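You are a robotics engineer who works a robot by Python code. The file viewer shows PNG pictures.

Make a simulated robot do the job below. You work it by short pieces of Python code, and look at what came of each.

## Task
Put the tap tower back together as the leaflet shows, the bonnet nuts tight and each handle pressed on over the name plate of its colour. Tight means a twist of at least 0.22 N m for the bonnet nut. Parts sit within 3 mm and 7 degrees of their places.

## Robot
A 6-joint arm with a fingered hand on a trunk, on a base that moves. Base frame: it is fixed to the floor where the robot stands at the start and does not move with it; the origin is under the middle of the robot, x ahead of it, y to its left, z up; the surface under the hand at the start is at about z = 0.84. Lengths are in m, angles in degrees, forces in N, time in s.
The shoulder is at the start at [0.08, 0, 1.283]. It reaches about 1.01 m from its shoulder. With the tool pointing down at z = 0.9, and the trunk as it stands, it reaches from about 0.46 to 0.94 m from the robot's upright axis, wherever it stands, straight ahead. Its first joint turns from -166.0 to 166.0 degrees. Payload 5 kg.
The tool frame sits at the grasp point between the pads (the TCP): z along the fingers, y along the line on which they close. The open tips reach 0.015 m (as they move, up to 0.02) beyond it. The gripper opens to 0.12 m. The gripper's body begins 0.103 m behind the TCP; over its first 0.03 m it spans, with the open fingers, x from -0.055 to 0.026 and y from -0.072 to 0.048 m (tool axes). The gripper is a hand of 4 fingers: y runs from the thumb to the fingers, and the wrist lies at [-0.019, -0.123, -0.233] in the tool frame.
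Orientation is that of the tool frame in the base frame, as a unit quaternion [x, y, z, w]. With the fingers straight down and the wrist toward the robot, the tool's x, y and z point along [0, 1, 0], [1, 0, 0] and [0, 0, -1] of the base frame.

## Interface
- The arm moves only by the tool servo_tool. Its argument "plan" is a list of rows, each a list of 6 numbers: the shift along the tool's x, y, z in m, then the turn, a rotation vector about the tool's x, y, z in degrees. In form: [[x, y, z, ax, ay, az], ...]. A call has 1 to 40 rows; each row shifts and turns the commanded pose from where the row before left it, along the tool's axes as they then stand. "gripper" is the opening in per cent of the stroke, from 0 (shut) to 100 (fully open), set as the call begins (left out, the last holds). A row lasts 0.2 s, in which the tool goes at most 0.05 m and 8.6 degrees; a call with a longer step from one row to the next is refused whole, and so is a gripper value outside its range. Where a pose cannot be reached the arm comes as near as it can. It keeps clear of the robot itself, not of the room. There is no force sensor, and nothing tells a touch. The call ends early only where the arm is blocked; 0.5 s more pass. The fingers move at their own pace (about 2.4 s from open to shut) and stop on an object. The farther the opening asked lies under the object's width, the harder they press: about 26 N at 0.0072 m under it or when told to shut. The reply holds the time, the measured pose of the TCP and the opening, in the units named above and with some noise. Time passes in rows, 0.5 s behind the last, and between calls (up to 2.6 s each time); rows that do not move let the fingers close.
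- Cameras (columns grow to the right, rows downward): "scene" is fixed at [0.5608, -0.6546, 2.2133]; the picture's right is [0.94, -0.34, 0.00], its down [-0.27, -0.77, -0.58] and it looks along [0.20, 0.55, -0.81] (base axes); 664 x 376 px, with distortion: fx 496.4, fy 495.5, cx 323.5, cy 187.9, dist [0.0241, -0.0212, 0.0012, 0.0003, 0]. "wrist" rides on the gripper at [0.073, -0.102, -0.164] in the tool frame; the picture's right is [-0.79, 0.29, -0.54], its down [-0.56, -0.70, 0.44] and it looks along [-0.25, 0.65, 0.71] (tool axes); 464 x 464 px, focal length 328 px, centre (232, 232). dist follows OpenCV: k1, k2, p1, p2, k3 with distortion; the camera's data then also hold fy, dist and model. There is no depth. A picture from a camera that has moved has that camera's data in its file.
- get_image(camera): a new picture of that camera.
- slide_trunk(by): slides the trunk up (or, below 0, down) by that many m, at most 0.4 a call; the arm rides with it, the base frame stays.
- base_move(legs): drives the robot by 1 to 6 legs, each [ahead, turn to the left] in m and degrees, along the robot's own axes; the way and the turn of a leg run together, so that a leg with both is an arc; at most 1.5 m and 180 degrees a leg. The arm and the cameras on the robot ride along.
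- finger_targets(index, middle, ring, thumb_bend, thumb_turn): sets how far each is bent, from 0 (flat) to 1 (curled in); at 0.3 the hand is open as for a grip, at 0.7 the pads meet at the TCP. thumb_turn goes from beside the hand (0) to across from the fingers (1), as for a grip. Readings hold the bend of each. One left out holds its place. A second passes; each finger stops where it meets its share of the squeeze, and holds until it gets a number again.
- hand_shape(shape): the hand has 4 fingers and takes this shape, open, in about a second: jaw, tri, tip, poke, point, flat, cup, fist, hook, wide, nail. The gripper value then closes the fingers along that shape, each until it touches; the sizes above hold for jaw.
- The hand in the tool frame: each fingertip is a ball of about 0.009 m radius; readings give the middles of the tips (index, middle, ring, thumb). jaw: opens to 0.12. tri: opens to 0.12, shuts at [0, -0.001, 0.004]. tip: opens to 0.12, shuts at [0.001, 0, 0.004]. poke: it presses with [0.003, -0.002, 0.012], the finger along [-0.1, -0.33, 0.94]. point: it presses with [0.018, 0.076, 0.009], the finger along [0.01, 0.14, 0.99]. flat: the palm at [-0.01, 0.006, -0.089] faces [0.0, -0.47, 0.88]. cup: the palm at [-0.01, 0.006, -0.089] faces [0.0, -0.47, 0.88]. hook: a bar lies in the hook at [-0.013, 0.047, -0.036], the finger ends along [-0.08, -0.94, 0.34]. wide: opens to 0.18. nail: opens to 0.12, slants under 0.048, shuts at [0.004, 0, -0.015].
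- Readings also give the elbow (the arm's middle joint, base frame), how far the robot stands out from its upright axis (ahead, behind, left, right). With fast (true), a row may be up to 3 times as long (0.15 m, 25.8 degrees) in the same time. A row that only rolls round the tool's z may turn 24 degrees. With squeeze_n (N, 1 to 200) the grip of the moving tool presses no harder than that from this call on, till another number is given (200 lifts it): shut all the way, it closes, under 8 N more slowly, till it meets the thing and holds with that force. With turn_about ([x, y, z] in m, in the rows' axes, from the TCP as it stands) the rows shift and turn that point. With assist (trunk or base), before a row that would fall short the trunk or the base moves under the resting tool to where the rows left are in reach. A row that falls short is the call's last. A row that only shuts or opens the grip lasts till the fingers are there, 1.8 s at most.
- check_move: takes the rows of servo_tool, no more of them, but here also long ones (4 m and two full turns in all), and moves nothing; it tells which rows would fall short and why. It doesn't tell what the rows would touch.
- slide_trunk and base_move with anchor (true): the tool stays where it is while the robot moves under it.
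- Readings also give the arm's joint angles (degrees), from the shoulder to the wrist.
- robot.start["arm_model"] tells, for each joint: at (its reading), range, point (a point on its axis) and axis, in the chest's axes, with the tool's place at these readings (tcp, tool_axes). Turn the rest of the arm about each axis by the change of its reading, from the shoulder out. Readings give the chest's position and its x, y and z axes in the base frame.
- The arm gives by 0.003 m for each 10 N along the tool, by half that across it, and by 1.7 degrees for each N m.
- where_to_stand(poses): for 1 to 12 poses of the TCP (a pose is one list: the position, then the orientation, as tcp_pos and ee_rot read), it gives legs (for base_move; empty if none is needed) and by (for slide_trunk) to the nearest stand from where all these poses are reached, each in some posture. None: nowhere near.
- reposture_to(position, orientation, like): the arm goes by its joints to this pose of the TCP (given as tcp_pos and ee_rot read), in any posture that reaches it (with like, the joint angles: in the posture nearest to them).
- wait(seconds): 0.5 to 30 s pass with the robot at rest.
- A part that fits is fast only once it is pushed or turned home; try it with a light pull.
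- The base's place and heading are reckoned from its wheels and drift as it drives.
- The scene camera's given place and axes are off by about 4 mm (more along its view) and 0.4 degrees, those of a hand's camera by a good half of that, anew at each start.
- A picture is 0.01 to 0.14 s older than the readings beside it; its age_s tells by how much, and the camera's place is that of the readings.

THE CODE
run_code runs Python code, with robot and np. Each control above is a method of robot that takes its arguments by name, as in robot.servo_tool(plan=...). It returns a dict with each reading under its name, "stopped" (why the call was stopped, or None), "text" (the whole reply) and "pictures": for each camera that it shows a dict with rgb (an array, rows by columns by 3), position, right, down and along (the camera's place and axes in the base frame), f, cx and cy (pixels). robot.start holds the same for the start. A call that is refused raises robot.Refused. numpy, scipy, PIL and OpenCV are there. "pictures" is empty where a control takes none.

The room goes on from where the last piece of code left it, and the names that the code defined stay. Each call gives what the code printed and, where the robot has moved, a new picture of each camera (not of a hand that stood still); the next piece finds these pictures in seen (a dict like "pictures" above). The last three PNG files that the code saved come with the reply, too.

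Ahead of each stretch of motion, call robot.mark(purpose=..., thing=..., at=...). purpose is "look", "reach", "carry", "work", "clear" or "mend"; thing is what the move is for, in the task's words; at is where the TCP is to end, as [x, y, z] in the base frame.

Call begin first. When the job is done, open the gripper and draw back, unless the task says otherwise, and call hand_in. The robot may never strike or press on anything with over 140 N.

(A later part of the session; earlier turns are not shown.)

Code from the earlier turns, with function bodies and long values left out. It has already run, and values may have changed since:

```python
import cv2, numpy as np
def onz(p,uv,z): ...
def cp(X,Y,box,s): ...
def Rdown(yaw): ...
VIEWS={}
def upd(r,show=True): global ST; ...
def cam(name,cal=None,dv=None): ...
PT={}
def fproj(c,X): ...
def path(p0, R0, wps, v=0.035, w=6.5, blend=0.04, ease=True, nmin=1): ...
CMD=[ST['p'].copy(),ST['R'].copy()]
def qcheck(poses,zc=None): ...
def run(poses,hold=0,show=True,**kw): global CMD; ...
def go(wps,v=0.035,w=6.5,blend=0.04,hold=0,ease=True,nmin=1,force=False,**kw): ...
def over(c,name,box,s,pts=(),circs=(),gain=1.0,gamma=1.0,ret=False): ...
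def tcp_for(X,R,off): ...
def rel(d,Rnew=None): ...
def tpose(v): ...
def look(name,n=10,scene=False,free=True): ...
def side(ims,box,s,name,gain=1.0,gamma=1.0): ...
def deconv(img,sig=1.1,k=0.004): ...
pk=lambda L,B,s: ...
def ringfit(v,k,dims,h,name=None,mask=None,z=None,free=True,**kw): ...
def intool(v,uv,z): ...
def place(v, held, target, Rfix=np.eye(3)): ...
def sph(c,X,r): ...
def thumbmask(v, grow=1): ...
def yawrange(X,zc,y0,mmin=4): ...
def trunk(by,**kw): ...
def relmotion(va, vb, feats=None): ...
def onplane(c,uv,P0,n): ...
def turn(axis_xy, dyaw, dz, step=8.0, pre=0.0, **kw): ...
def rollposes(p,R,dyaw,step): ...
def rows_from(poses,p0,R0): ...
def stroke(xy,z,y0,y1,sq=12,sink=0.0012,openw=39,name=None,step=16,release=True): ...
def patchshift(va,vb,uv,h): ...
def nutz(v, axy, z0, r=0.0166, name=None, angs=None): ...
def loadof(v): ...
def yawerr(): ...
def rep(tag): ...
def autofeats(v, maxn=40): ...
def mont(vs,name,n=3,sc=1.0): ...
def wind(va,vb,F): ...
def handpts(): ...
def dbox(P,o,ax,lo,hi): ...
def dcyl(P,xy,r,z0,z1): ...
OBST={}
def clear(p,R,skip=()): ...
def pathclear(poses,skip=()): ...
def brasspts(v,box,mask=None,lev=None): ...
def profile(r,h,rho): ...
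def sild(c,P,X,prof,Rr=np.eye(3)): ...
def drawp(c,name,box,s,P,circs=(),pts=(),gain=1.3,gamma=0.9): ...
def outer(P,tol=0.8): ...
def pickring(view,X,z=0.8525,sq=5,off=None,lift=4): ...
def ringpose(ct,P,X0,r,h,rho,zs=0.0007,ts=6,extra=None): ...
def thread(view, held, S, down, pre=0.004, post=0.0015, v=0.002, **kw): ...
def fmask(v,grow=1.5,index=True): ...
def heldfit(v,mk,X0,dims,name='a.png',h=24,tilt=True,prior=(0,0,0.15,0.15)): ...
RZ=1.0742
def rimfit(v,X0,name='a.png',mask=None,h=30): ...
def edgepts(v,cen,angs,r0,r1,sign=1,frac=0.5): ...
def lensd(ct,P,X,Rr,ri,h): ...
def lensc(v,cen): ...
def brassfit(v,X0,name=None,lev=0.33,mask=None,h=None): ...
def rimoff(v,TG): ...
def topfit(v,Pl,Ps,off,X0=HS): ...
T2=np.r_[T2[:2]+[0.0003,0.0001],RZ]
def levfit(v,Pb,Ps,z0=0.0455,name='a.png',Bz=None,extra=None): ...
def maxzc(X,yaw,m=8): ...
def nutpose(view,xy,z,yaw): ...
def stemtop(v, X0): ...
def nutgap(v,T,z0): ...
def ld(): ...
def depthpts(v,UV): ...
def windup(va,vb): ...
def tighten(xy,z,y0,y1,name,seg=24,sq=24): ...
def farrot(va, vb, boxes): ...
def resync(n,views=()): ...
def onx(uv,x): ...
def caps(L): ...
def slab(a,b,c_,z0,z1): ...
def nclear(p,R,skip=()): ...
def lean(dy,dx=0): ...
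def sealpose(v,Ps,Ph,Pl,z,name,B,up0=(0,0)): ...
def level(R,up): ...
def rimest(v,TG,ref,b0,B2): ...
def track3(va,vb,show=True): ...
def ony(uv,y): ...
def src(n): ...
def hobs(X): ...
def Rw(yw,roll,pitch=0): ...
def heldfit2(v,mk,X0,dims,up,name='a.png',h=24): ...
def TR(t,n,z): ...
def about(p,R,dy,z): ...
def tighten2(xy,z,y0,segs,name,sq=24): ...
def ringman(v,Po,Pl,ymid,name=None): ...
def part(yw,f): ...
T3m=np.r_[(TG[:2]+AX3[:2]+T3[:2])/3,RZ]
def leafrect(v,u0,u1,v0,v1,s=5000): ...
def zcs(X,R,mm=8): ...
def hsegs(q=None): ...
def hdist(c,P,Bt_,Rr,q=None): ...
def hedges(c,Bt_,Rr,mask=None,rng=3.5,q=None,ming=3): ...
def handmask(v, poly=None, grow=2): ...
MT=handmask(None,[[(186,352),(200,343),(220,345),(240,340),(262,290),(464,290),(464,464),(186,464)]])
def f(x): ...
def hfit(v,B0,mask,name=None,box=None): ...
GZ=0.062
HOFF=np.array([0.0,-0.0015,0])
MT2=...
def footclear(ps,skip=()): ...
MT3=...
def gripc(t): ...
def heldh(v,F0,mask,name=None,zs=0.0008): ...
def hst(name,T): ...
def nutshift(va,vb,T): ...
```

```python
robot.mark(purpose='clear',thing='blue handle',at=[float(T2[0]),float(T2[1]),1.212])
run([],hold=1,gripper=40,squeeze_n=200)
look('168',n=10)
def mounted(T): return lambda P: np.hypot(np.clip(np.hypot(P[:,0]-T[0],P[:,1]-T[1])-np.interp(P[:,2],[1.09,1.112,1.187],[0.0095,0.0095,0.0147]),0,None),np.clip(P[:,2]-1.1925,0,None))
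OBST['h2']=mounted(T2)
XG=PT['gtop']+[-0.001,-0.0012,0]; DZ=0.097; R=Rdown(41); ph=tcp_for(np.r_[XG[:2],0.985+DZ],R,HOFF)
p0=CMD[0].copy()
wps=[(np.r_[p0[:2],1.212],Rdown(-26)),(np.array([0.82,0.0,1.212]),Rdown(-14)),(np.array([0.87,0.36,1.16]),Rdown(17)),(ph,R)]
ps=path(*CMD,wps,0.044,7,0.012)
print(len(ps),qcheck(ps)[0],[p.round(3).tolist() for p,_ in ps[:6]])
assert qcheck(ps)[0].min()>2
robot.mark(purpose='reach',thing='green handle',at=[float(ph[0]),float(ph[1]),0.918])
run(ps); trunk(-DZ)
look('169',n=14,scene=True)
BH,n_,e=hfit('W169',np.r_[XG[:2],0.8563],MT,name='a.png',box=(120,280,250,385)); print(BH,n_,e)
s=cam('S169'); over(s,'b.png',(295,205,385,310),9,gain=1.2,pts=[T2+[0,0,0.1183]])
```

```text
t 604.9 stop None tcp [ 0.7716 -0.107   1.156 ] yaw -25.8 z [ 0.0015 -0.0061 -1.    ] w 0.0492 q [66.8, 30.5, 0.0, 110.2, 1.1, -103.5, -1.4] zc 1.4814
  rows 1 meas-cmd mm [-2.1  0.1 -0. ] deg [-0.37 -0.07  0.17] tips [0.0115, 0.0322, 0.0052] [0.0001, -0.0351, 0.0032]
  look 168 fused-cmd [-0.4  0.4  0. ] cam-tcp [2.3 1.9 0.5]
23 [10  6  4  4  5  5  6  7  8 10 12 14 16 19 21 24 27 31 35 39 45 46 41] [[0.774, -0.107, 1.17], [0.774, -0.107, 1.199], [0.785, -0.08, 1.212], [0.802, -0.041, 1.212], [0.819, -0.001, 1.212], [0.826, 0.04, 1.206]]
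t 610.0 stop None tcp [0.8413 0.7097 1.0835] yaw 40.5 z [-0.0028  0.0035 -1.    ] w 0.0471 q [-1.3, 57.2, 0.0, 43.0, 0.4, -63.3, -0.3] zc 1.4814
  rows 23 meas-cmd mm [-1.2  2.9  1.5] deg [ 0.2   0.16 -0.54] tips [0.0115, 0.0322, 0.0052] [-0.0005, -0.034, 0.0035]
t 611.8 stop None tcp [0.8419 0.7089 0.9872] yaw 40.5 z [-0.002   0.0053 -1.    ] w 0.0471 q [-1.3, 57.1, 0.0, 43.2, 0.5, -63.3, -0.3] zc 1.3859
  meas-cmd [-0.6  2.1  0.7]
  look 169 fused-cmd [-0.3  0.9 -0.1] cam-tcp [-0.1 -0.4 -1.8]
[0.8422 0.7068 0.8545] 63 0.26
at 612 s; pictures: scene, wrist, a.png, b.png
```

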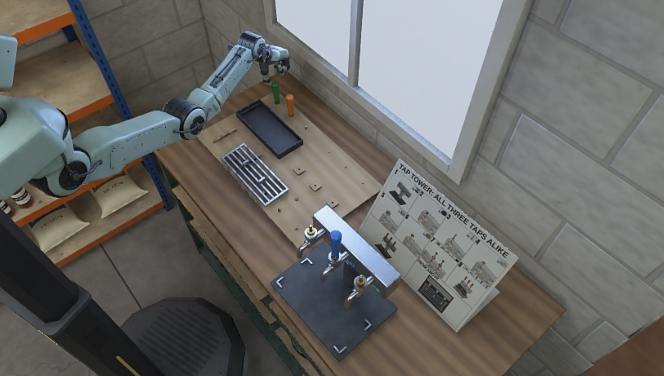

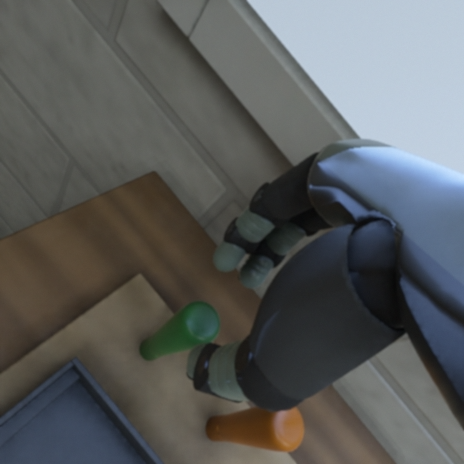

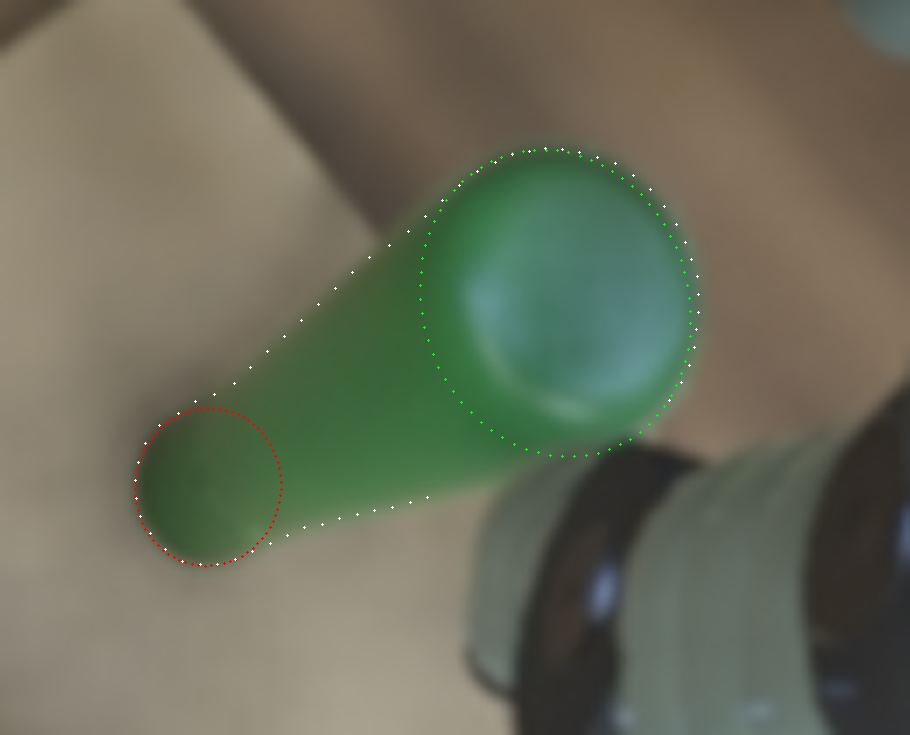

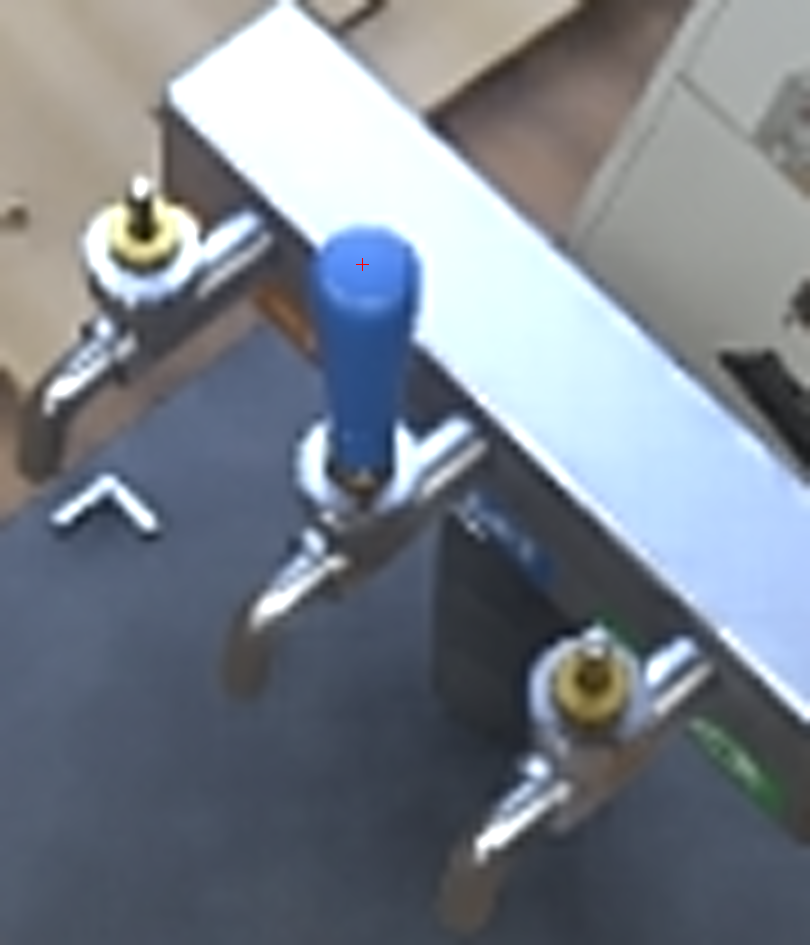

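```python
HOFF=np.array([-0.0002,-0.001,0])
a=place('W169',HOFF,BH+[0,0,GZ])
go([(a[0]+[0,0,0.045],a[1]),a],v=0.014,blend=0.006)
look('170',n=14)
BH2,n_,e=hfit('W170',BH,MT2,name='a.png',box=(160,245,290,355)); p,R=tpose('W170'); HF=R.T@(BH2-p); print(BH2,n_,e,'foot in tool',HF.round(4),'at grip',(R.T@(BH2+[0,0,0.058]-p)).round(4),ST['fingertips'])
```

```text
t 613.4 stop None tcp [0.8421 0.7077 0.9196] yaw 40.5 z [-0.002   0.0053 -1.    ] w 0.0471 q [-1.3, 58.1, 0.0, 29.4, 0.6, -50.5, -0.5] zc 1.3859
  rows 7 meas-cmd mm [-1.  1.  3.] deg [ 0.3   0.11 -0.55] tips [0.0115, 0.0322, 0.0052] [-0.0005, -0.034, 0.0035]
  look 170 fused-cmd [-0.3  0.3  1. ] cam-tcp [ 0.6 -0.6 -1.8]
[0.8427 0.7069 0.8549] 76 0.76 foot in tool [-0.0004 -0.0002  0.0628] at grip [-0.0002 -0.0002  0.0048] [[0.0115, 0.0322, 0.0052], [-0.0107, 0.0332, 0.0035], [-0.0335, -0.0081, -0.0659], [-0.0005, -0.034, 0.0035]]
at 613 s; pictures: scene, wrist, a.png
```

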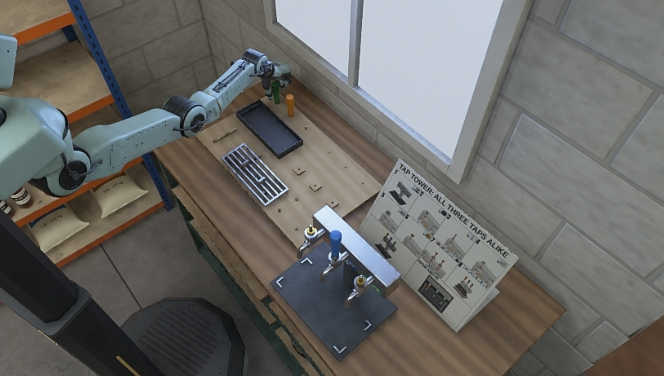

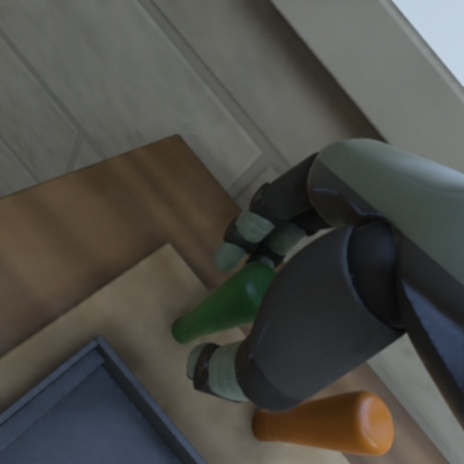

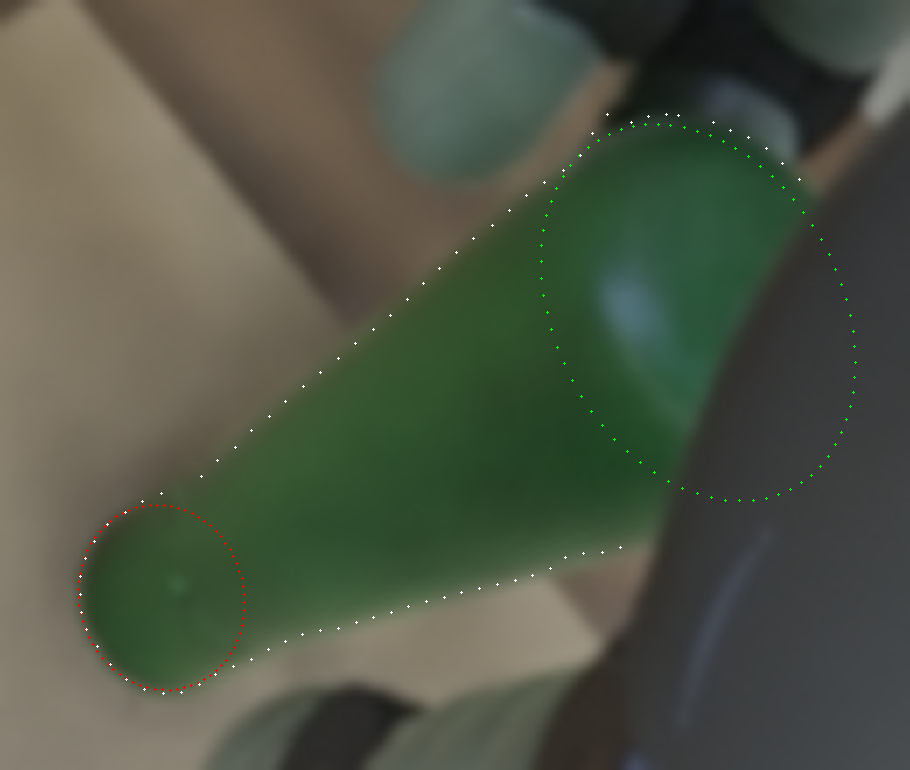

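```python
run([],hold=1,gripper=0,squeeze_n=20); print(ST['fingertips'])
robot.mark(purpose='carry',thing='green handle',at=[float(T3m[0]),float(T3m[1]),1.155])
go([rel([0,0,0.04])],v=0.008,ease=False)
trunk(0.072); print(ST['fingertips'])
look('171',n=12)
heldh('W171',HF,MT3,'a.png')
```

```text
t 615.3 stop None tcp [0.8422 0.7079 0.9195] yaw 40.5 z [-0.002   0.0053 -1.    ] w 0.0179 q [-1.3, 58.1, 0.0, 29.5, 0.6, -50.5, -0.5] zc 1.3859
  rows 1 meas-cmd mm [-0.8  1.1  2.7] deg [ 0.29  0.11 -0.56] tips [0.0118, 0.013, 0.0049] [-0.0007, -0.02, 0.0036]
[[0.0118, 0.013, 0.0049], [-0.0115, 0.0178, 0.0051], [-0.0323, -0.0081, -0.0692], [-0.0007, -0.02, 0.0036]]
t 616.9 stop None tcp [0.8435 0.707  0.9568] yaw 40.9 z [-0.0018  0.0008 -1.    ] w 0.0166 q [-1.2, 56.9, 0.0, 38.6, 0.6, -58.7, -0.8] zc 1.386
  rows 6 meas-cmd mm [0.5 0.2 0. ] deg [ 0.03  0.1  -0.15] tips [0.0108, 0.0131, 0.0047] [-0.0007, -0.02, 0.0036]
t 618.4 stop None tcp [0.8411 0.7084 1.029 ] yaw 40.9 z [-0.0018  0.0008 -1.    ] w 0.0166 q [-1.3, 57.1, 0.0, 38.6, 0.6, -58.8, -0.8] zc 1.4566
  meas-cmd [-1.9  1.6  1.6]
[[0.0108, 0.0131, 0.0047], [-0.0108, 0.0171, 0.0041], [-0.0331, -0.0063, -0.078], [-0.0007, -0.02, 0.0036]]
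  look 171 fused-cmd [-0.4  0.7  0.6] cam-tcp [ 2.  -0.1 -0.7]
W171 foot [-0.0022 -0.0003  0.0629] up [ 0.004 -0.013 -1.   ] grip [-0.0029 -0.0007  0.0041] 0.0194 47 [-0.1  0.8 -0.3] [0.3 0.3 0.7 0.3 0.2]
at 618 s; pictures: scene, wrist, a.png
```

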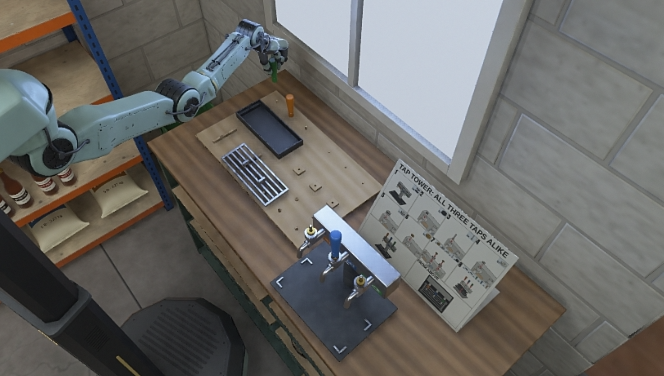

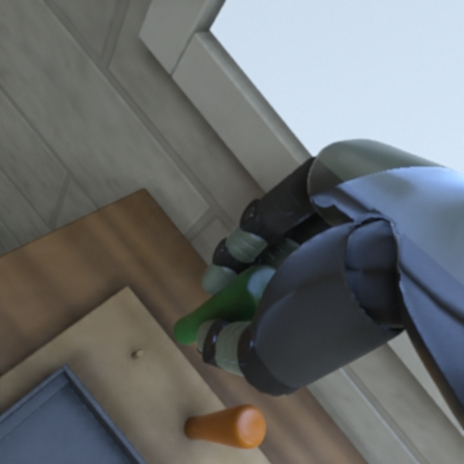

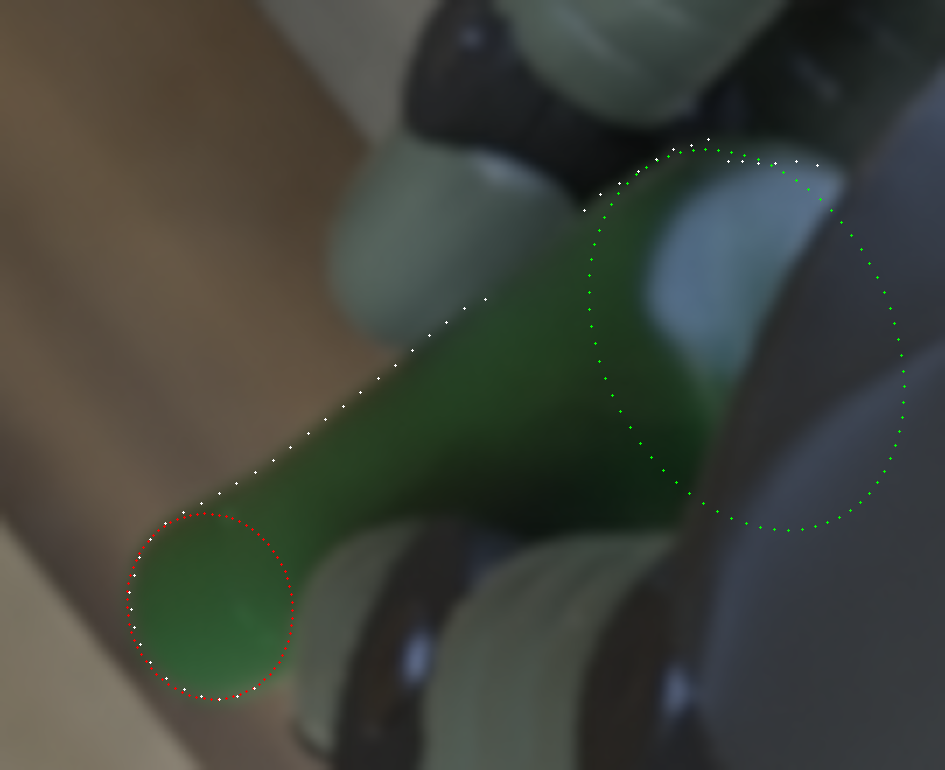

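```python
OBST.pop('hg',None); HF=np.array([-0.0022,-0.0003,0.0629])
R=Rdown(-30); tgt=tcp_for(T3m+[0,0,0.039+0.02],R,HF)
wps=[(np.array([0.83,0.62,1.075]),Rdown(36)),(np.array([0.885,0.18,1.18]),Rdown(2)),(np.array([0.855,-0.11,1.198]),Rdown(-22)),(tgt+[0.016,0.012,0.001],Rdown(-28)),(tgt,R)]
ps=path(*CMD,wps,0.04,6.5,0.06)
print(len(ps),qcheck(ps)[0],footclear(ps[1:]),footclear(ps[1:],('stem3',)),pathclear(ps))
assert qcheck(ps)[0].min()>3 and pathclear(ps)[1]>0.012
run(ps); print(ST['fingertips'])
look('172',n=16)
HF2,HU=heldh('W172',HF,MT3,'b.png')
c=cam('W172'); p,R=tpose('W172')
over(dict(c,rgb=deconv(c['rgb'].astype(np.float32))),'a.png',(125,290,215,380),11,gain=1.1,gamma=0.9,circs=[(p+R@HF2,0.0095),(T3m+[0,0,0.039],0.004),(T3m+[0,0,0.0158],0.0107),(T3m+[0,0,0.007],0.0166)])
```

```text
26 [43 47 40 35 31 28 25 22 20 18 16 14 13 12 11 10 10  9  9 10 10 11 12 12 12 12] (0.01, 'stem3') (0.042, 'tap3') ('h2', np.float64(0.023))
t 624.1 stop None tcp [ 0.8065 -0.1921  1.1976] yaw -30.0 z [ 0.0025  0.0037 -1.    ] w 0.0174 q [72.2, 44.2, 0.0, 96.7, 2.0, -103.9, -1.9] zc 1.4566
  rows 26 meas-cmd mm [-3.   0.7  1.5] deg [ 0.21 -0.14  0.  ] tips [0.0116, 0.0114, 0.0047] [-0.0007, -0.02, 0.0036]
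[[0.0116, 0.0114, 0.0047], [-0.0108, 0.0155, 0.0044], [-0.0325, -0.0056, -0.0783], [-0.0007, -0.02, 0.0036]]
  look 172 fused-cmd [-1.2  0.8  0.9] cam-tcp [0.6 2.  1.3]
W172 foot [-0.0021 -0.0006  0.0625] up [-0.015  0.009 -1.   ] grip [-0.0023 -0.0013  0.0042] 0.0188 53 [ 0.5 -0.6  1. ] [0.3 0.4 0.9 0.3 0.2]
at 624 s; pictures: scene, wrist, b.png, a.png
```

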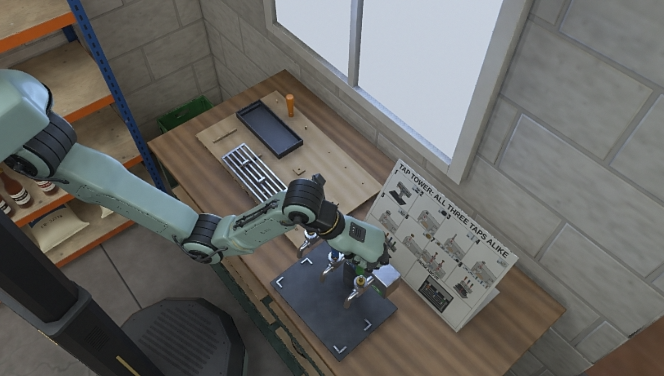

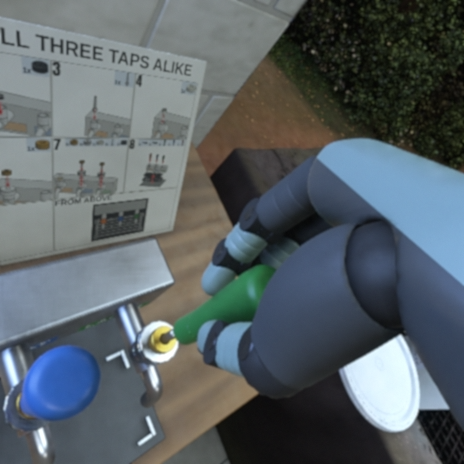

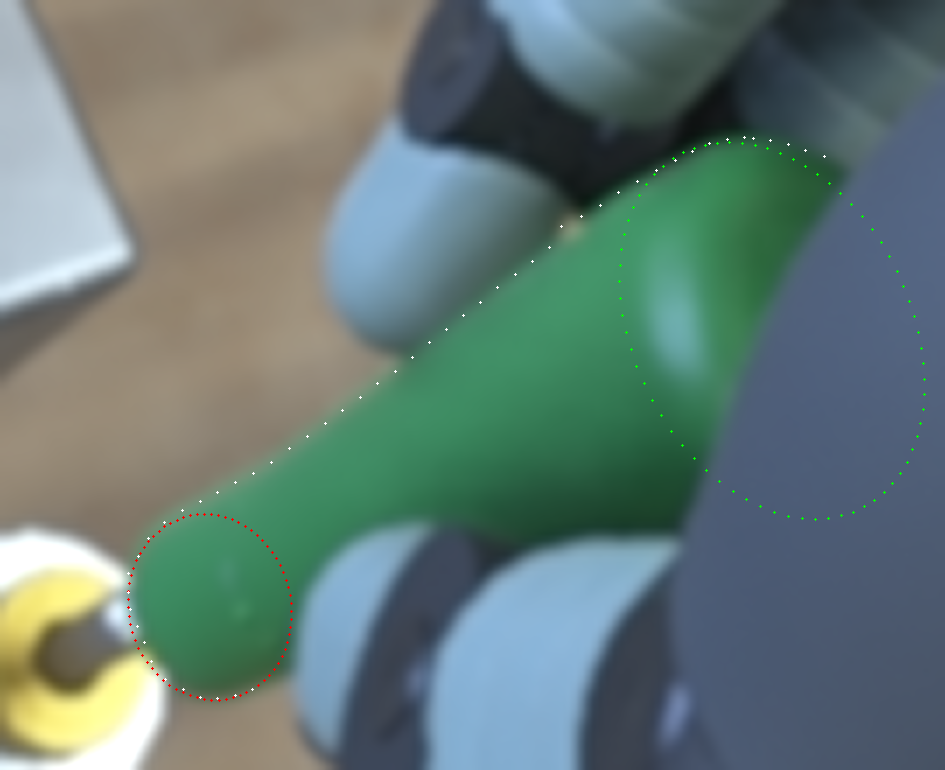

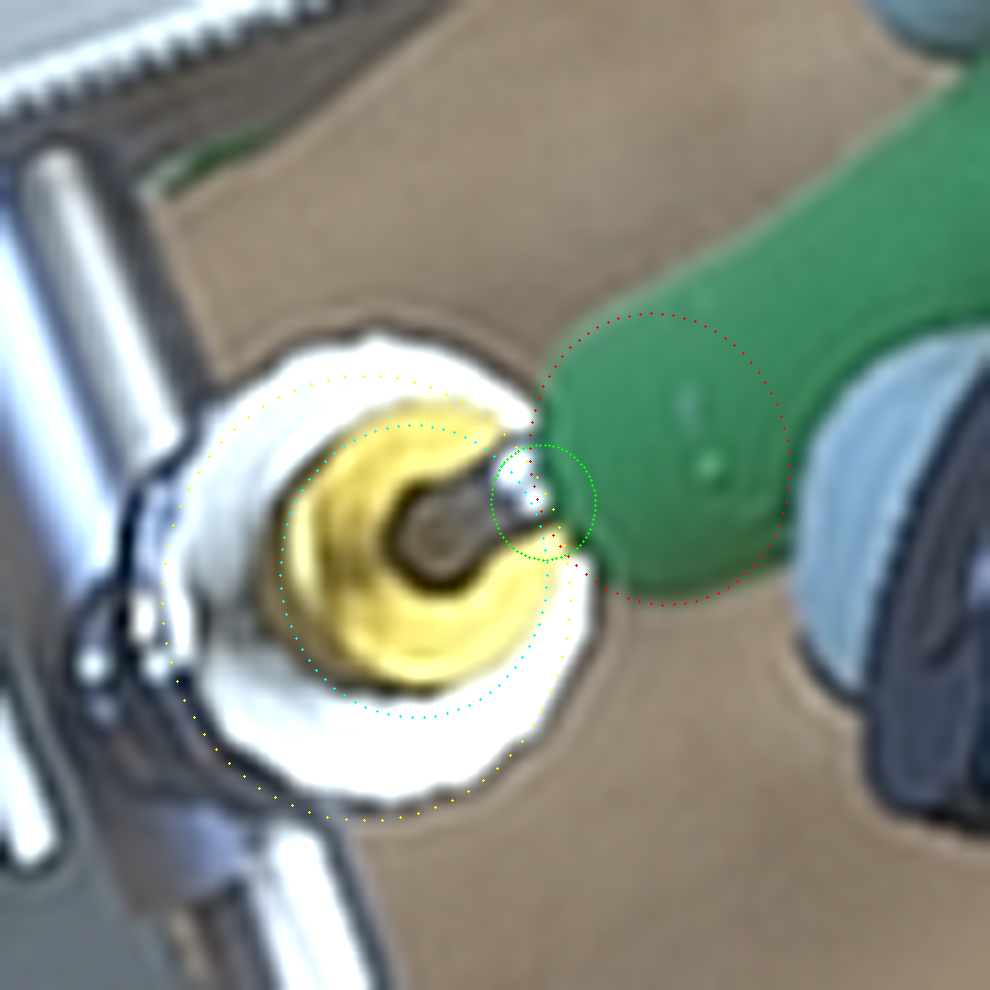

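```python
Bq2=(125,290,215,380)
Sa=onz(c,[cp(549,475,Bq2,11)],RZ+0.039)[0]; Sb=onz(c,[cp(378,570,Bq2,11)],RZ+0.007)[0]; Sc=onz(c,[cp(424,543,Bq2,11)],RZ+0.0158)[0]; print(Sa-T3m,Sb-T3m,Sc-T3m)
S=np.r_[((Sa+Sb+Sc)/3)[:2],RZ+0.039]
thread('W172',HF2,S,0.008); print(ST['fingertips'])
hst('173',T3m)
```

```text
[ 0.0018 -0.0005  0.039 ] [ 0.0016 -0.0006  0.007 ] [ 0.0019 -0.0007  0.0158]
t 626.9 stop None tcp [ 0.8098 -0.1932  1.1675] yaw -30.0 z [-0.001   0.0017 -1.    ] w 0.0165 q [72.2, 41.9, 0.0, 95.2, 1.9, -100.2, -2.2] zc 1.4553
  rows 12 meas-cmd mm [-2.8  1.4  0.8] deg [0.12 0.07 0.02] tips [0.0109, 0.0118, 0.0054] [0.0007, -0.0198, 0.0028]
[[0.0109, 0.0118, 0.0054], [-0.0108, 0.0155, 0.0044], [-0.0325, -0.0056, -0.0783], [0.0007, -0.0198, 0.0028]]
  look 173 fused-cmd [-2.6  1.7  1.1] cam-tcp [0.5 0.7 0.6]
W173 foot [-0.0023 -0.0009  0.062 ] up [-0.     0.007 -1.   ] grip [-0.0025 -0.0013  0.0042] 0.0188 53 [0.1 0.2 0.7] [0.5 0.6 1.6 0.5 0.3]
  foot z 1.1058 lag [-2.8  1.4  0.8] [[0.0109, 0.0118, 0.0054], [-0.0108, 0.0155, 0.0044], [-0.0325, -0.0056, -0.0783], [0.0007, -0.0198, 0.0028]]
at 627 s; pictures: scene, wrist, a.png
```

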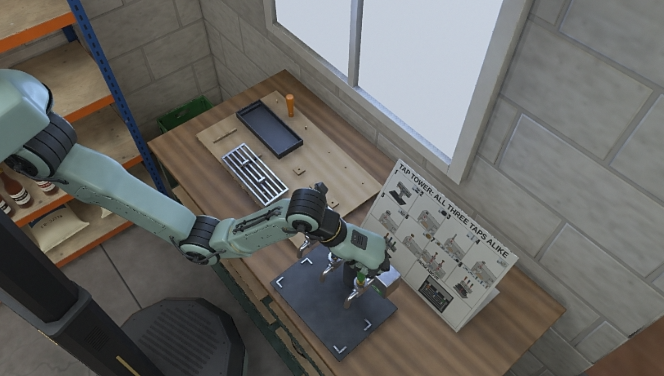

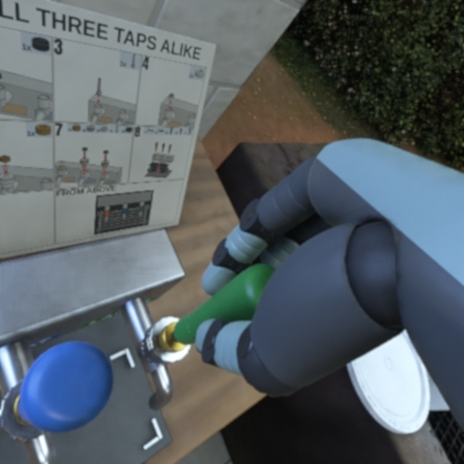

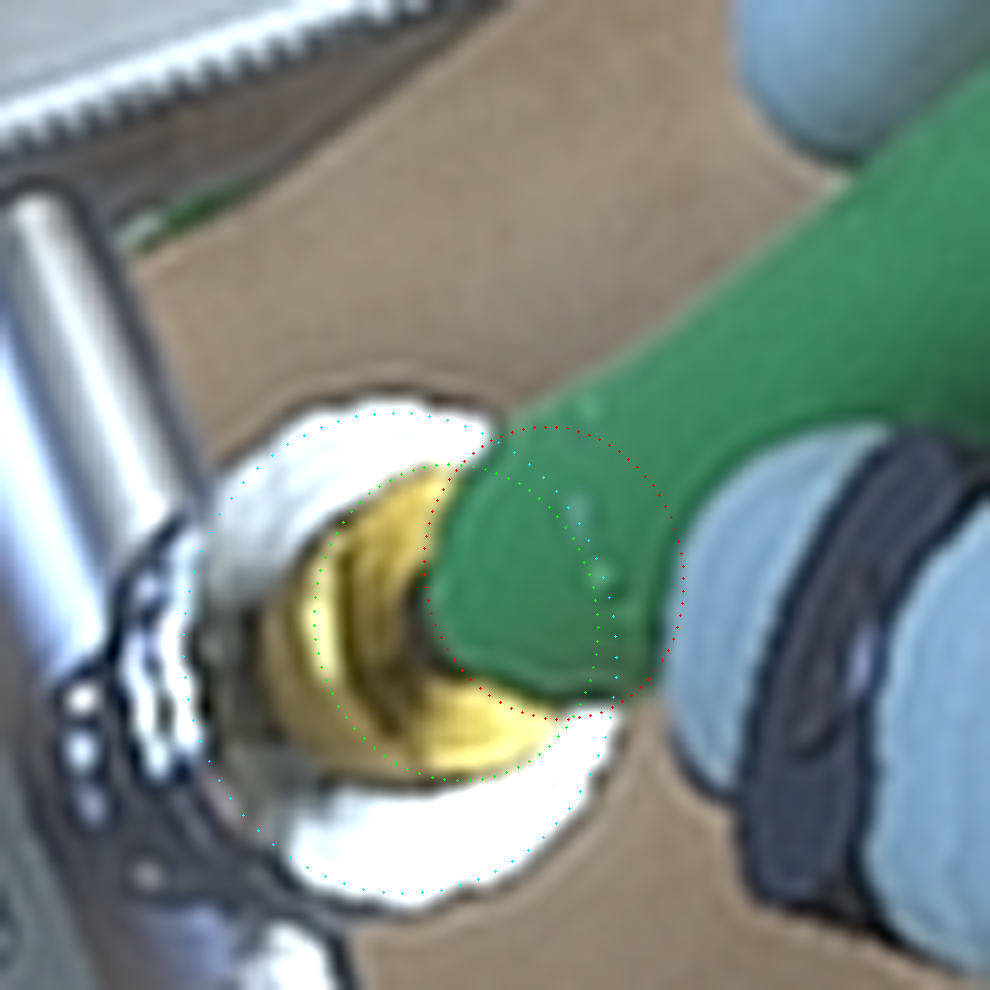

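```python
robot.mark(purpose='work',thing='green handle',at=[float(T3m[0]),float(T3m[1]),1.155])
go([rel([0,0,-0.0222])],v=0.003,ease=False,squeeze_n=30,hold=1)
hst('174',T3m); lag=ST['p'][2]-CMD[0][2]
side([deconv(VIEWS[k]['rgb'].astype(np.float32)) for k in ['W165','W174']],(145,300,205,360),13,'b.png',gain=1.1,gamma=0.9)
```

```text
t 628.8 stop None tcp [ 0.8101 -0.1928  1.1532] yaw -30.0 z [ 0.0037 -0.0025 -1.    ] w 0.016 q [72.0, 40.4, 0.0, 94.6, 1.8, -97.9, -2.1] zc 1.4566
  rows 9 meas-cmd mm [-2.5  1.8  8.7] deg [-0.12 -0.2   0.02] tips [0.0119, 0.0118, 0.004] [0.0012, -0.0191, 0.0029]
  look 174 fused-cmd [-3.3  1.7  8.7] cam-tcp [-1.6 -0.2  0.1]
W174 foot [-0.0024 -0.0026  0.06  ] up [ 0.006  0.022 -1.   ] grip [-0.0018 -0.0008  0.0038] 0.0186 52 [ 0.6 -0.2 -0.5] [0.5 0.6 1.5 0.5 0.3]
  foot z 1.0932 lag [-2.5  1.8  8.7] [[0.0119, 0.0118, 0.004], [-0.0108, 0.0155, 0.0044], [-0.0325, -0.0056, -0.0783], [0.0012, -0.0191, 0.0029]]
at 629 s; pictures: scene, wrist, a.png, b.png
```

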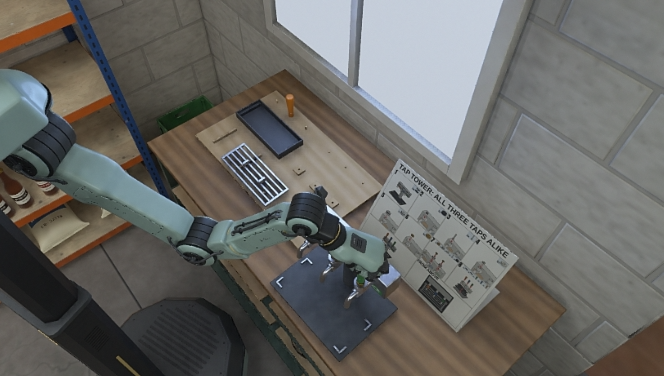

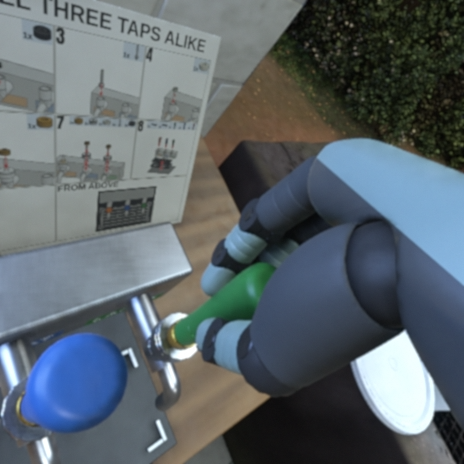

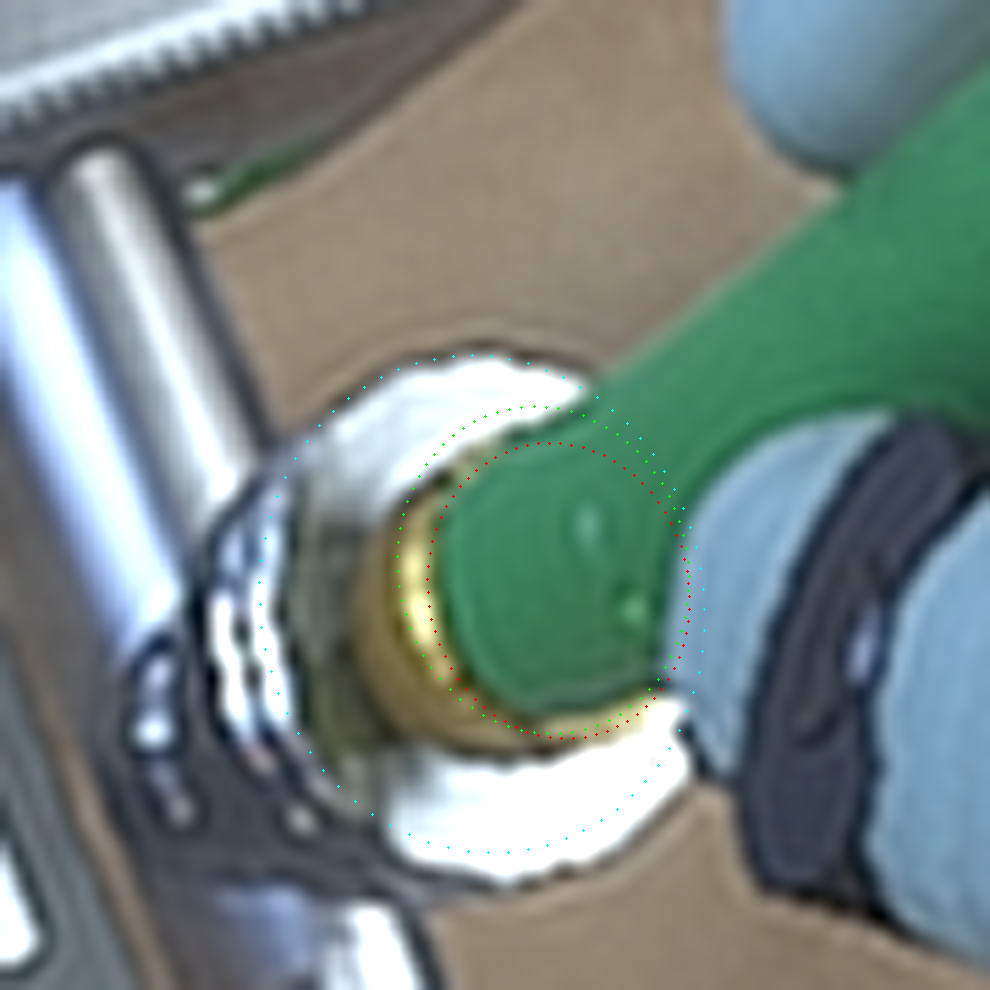

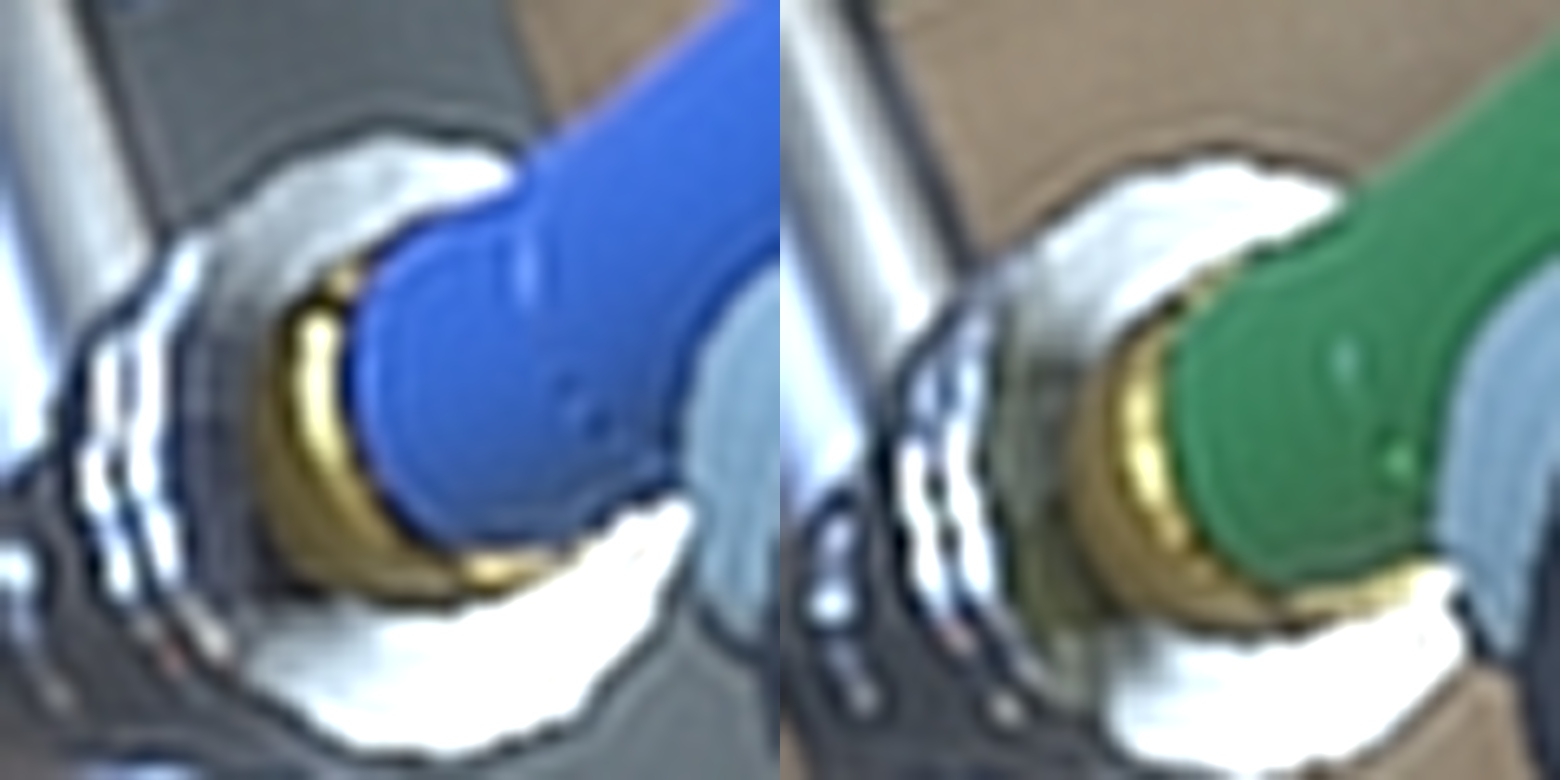

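```python
go([rel([-0.0004,0,0.0110])],v=0.003,ease=False,hold=1)
hst('175',T3m); nutshift('W174','W175',T3m)
side([deconv(VIEWS[k]['rgb'].astype(np.float32)) for k in ['W174','W175']],(145,300,205,360),13,'b.png',gain=1.1,gamma=0.9)
```

```text
t 629.9 stop None tcp [ 0.8094 -0.1934  1.1533] yaw -29.9 z [-0.0047  0.0042 -1.    ] w 0.0149 q [72.1, 40.6, 0.0, 94.9, 1.9, -98.8, -2.2] zc 1.456
  rows 5 meas-cmd mm [-2.8  1.2 -2.2] deg [0.26 0.28 0.11] tips [0.0119, 0.0118, 0.004] [0.0012, -0.0191, 0.0029]
  look 175 fused-cmd [-2.9  2.1 -2.6] cam-tcp [-0.1  1.8 -0.7]
W175 foot [-0.0024 -0.0014  0.0606] up [ 0.004  0.006 -1.   ] grip [-0.0018 -0.0008  0.0037] 0.0186 52 [ 0.5 -0.4 -0.3] [0.4 0.6 1.5 0.5 0.3]
  foot z 1.0924 lag [-2.8  1.2 -2.2] [[0.0119, 0.0118, 0.004], [-0.0117, 0.0149, 0.0042], [-0.0325, -0.0056, -0.0783], [0.0012, -0.0191, 0.0029]]
nut moved px [ 0.36 -1.42] = hand up -1.5 mm 0.971
at 630 s; pictures: scene, wrist, a.png, b.png
```

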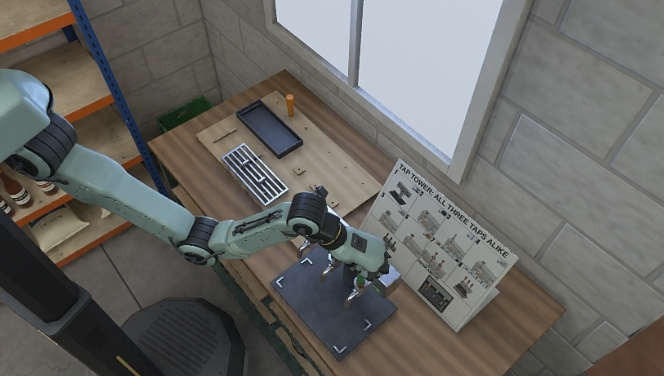

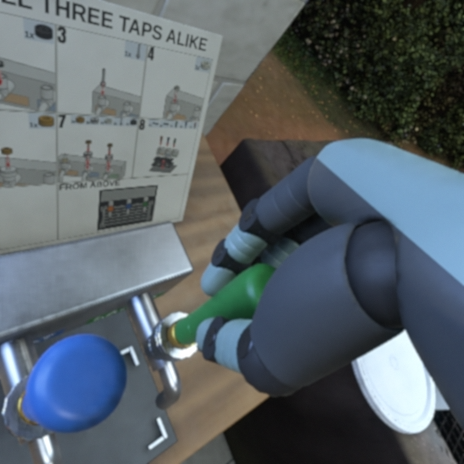

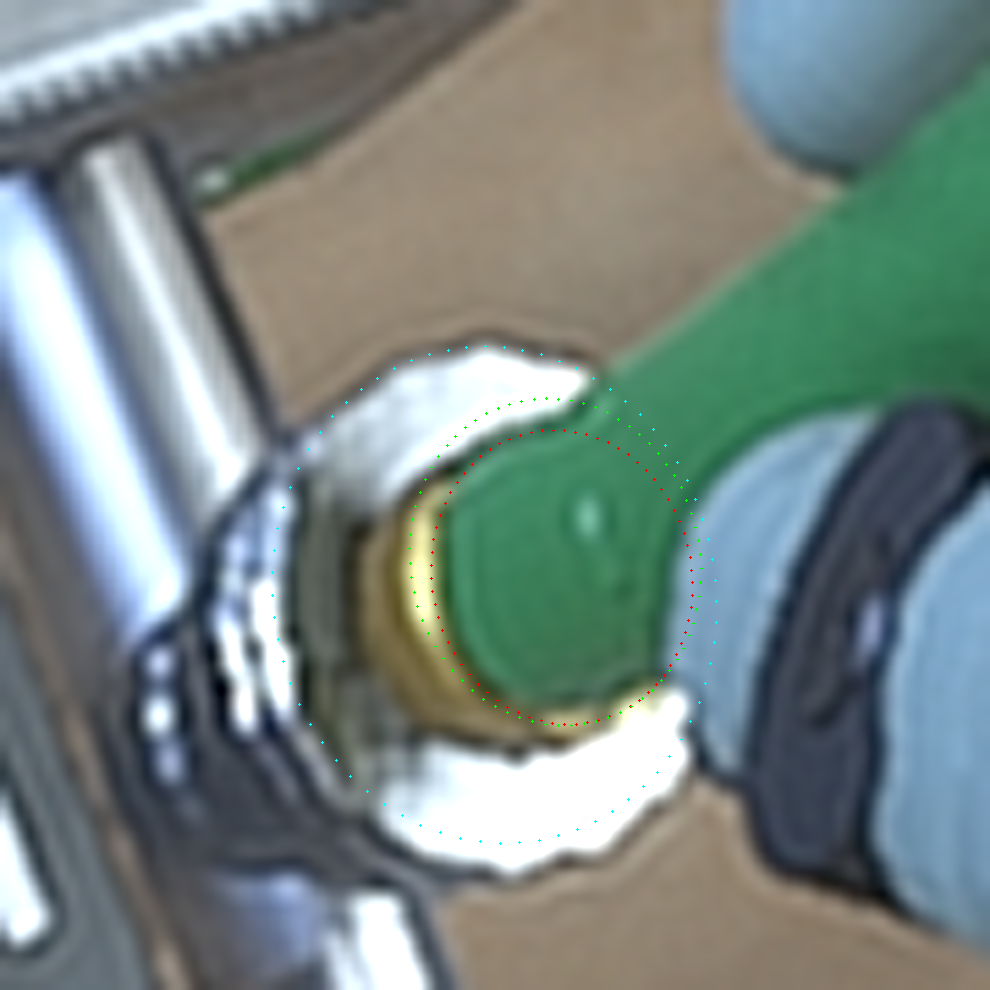

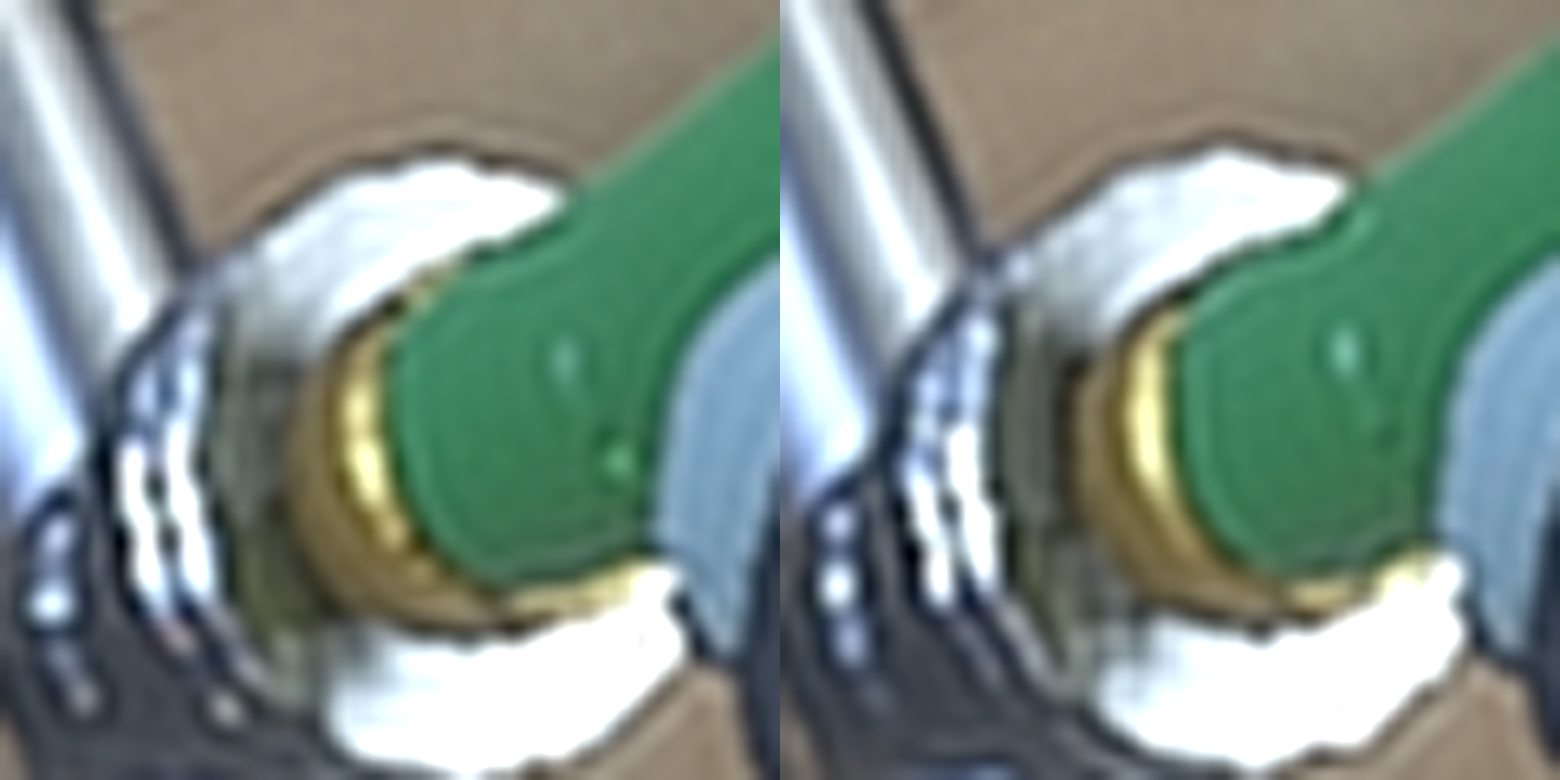

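```python
robot.mark(purpose='clear',thing='green handle',at=[float(T3m[0]),float(T3m[1]),1.212])
run([],hold=1,gripper=40,squeeze_n=200)
look('176',n=10); resync(2)
OBST['h3']=mounted(T3m)
XO=PT['otop']+[-0.0005,-0.0008,0]; R=Rdown(36); ph=tcp_for(np.r_[XO[:2],0.985],R,HOFF)
p0=CMD[0].copy()
wps=[(np.r_[p0[:2],1.213],Rdown(-30)),(np.array([0.85,-0.11,1.213]),Rdown(-22)),(np.array([0.885,0.2,1.17]),Rdown(4)),(ph+[0,-0.035,0.04],Rdown(34)),(ph,R)]
ps=path(*CMD,wps,0.044,7,0.012)
print(len(ps),qcheck(ps)[0],[p.round(3).tolist() for p,_ in ps[:6]],pathclear(ps[3:]))
assert qcheck(ps)[0].min()>2
robot.mark(purpose='reach',thing='orange handle',at=[float(ph[0]),float(ph[1]),0.918])
run(ps)
look('177',n=14,scene=True)
BH,n_,e=hfit('W177',np.r_[XO[:2],0.8563],MT,name='a.png',box=(120,280,250,385)); print(BH,n_,e)
s=cam('S177'); over(s,'b.png',(295,205,385,310),9,gain=1.2,pts=[T2+[0,0,0.1183],T3m+[0,0,0.1183]])
```

```text
t 631.5 stop None tcp [ 0.8089 -0.1937  1.1582] yaw -30.1 z [-0.0027  0.0007 -1.    ] w 0.0496 q [72.1, 40.9, 0.0, 94.9, 1.9, -98.9, -2.2] zc 1.4569
  rows 1 meas-cmd mm [-3.3  0.9  2.7] deg [ 0.06  0.17 -0.08] tips [0.0107, 0.0329, 0.0038] [-0.0001, -0.0348, 0.0028]
  look 176 fused-cmd [-1.4  0.4  1. ] cam-tcp [ 0.3  0.2 -0.7]
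shift [-2.5  1.1  1.8] [ 0.15  0.04 -0.01]
24 [14 11 10 10  9  9  8  8  9 10 11 12 14 17 19 22 25 29 33 37 42 48 49 45] [[0.809, -0.193, 1.172], [0.809, -0.193, 1.2], [0.822, -0.167, 1.213], [0.841, -0.129, 1.213], [0.852, -0.089, 1.21], [0.857, -0.048, 1.204]] ('h2', np.float64(0.024))
t 636.9 stop None tcp [0.8739 0.6236 0.9833] yaw 35.7 z [-0.0018 -0.0036 -1.    ] w 0.0497 q [4.9, 49.6, 0.0, 46.1, 1.1, -59.0, -1.9] zc 1.4569
  rows 24 meas-cmd mm [ 0.9  0.8 -1.7] deg [-0.2   0.1  -0.26] tips [0.0107, 0.0329, 0.0038] [-0.0001, -0.0348, 0.0028]
  look 177 fused-cmd [ 0.   0.6 -0.1] cam-tcp [-0.6  0.6 -0.6]
[0.8725 0.6228 0.8562] 66 0.24
at 637 s; pictures: scene, wrist, a.png, b.png
```

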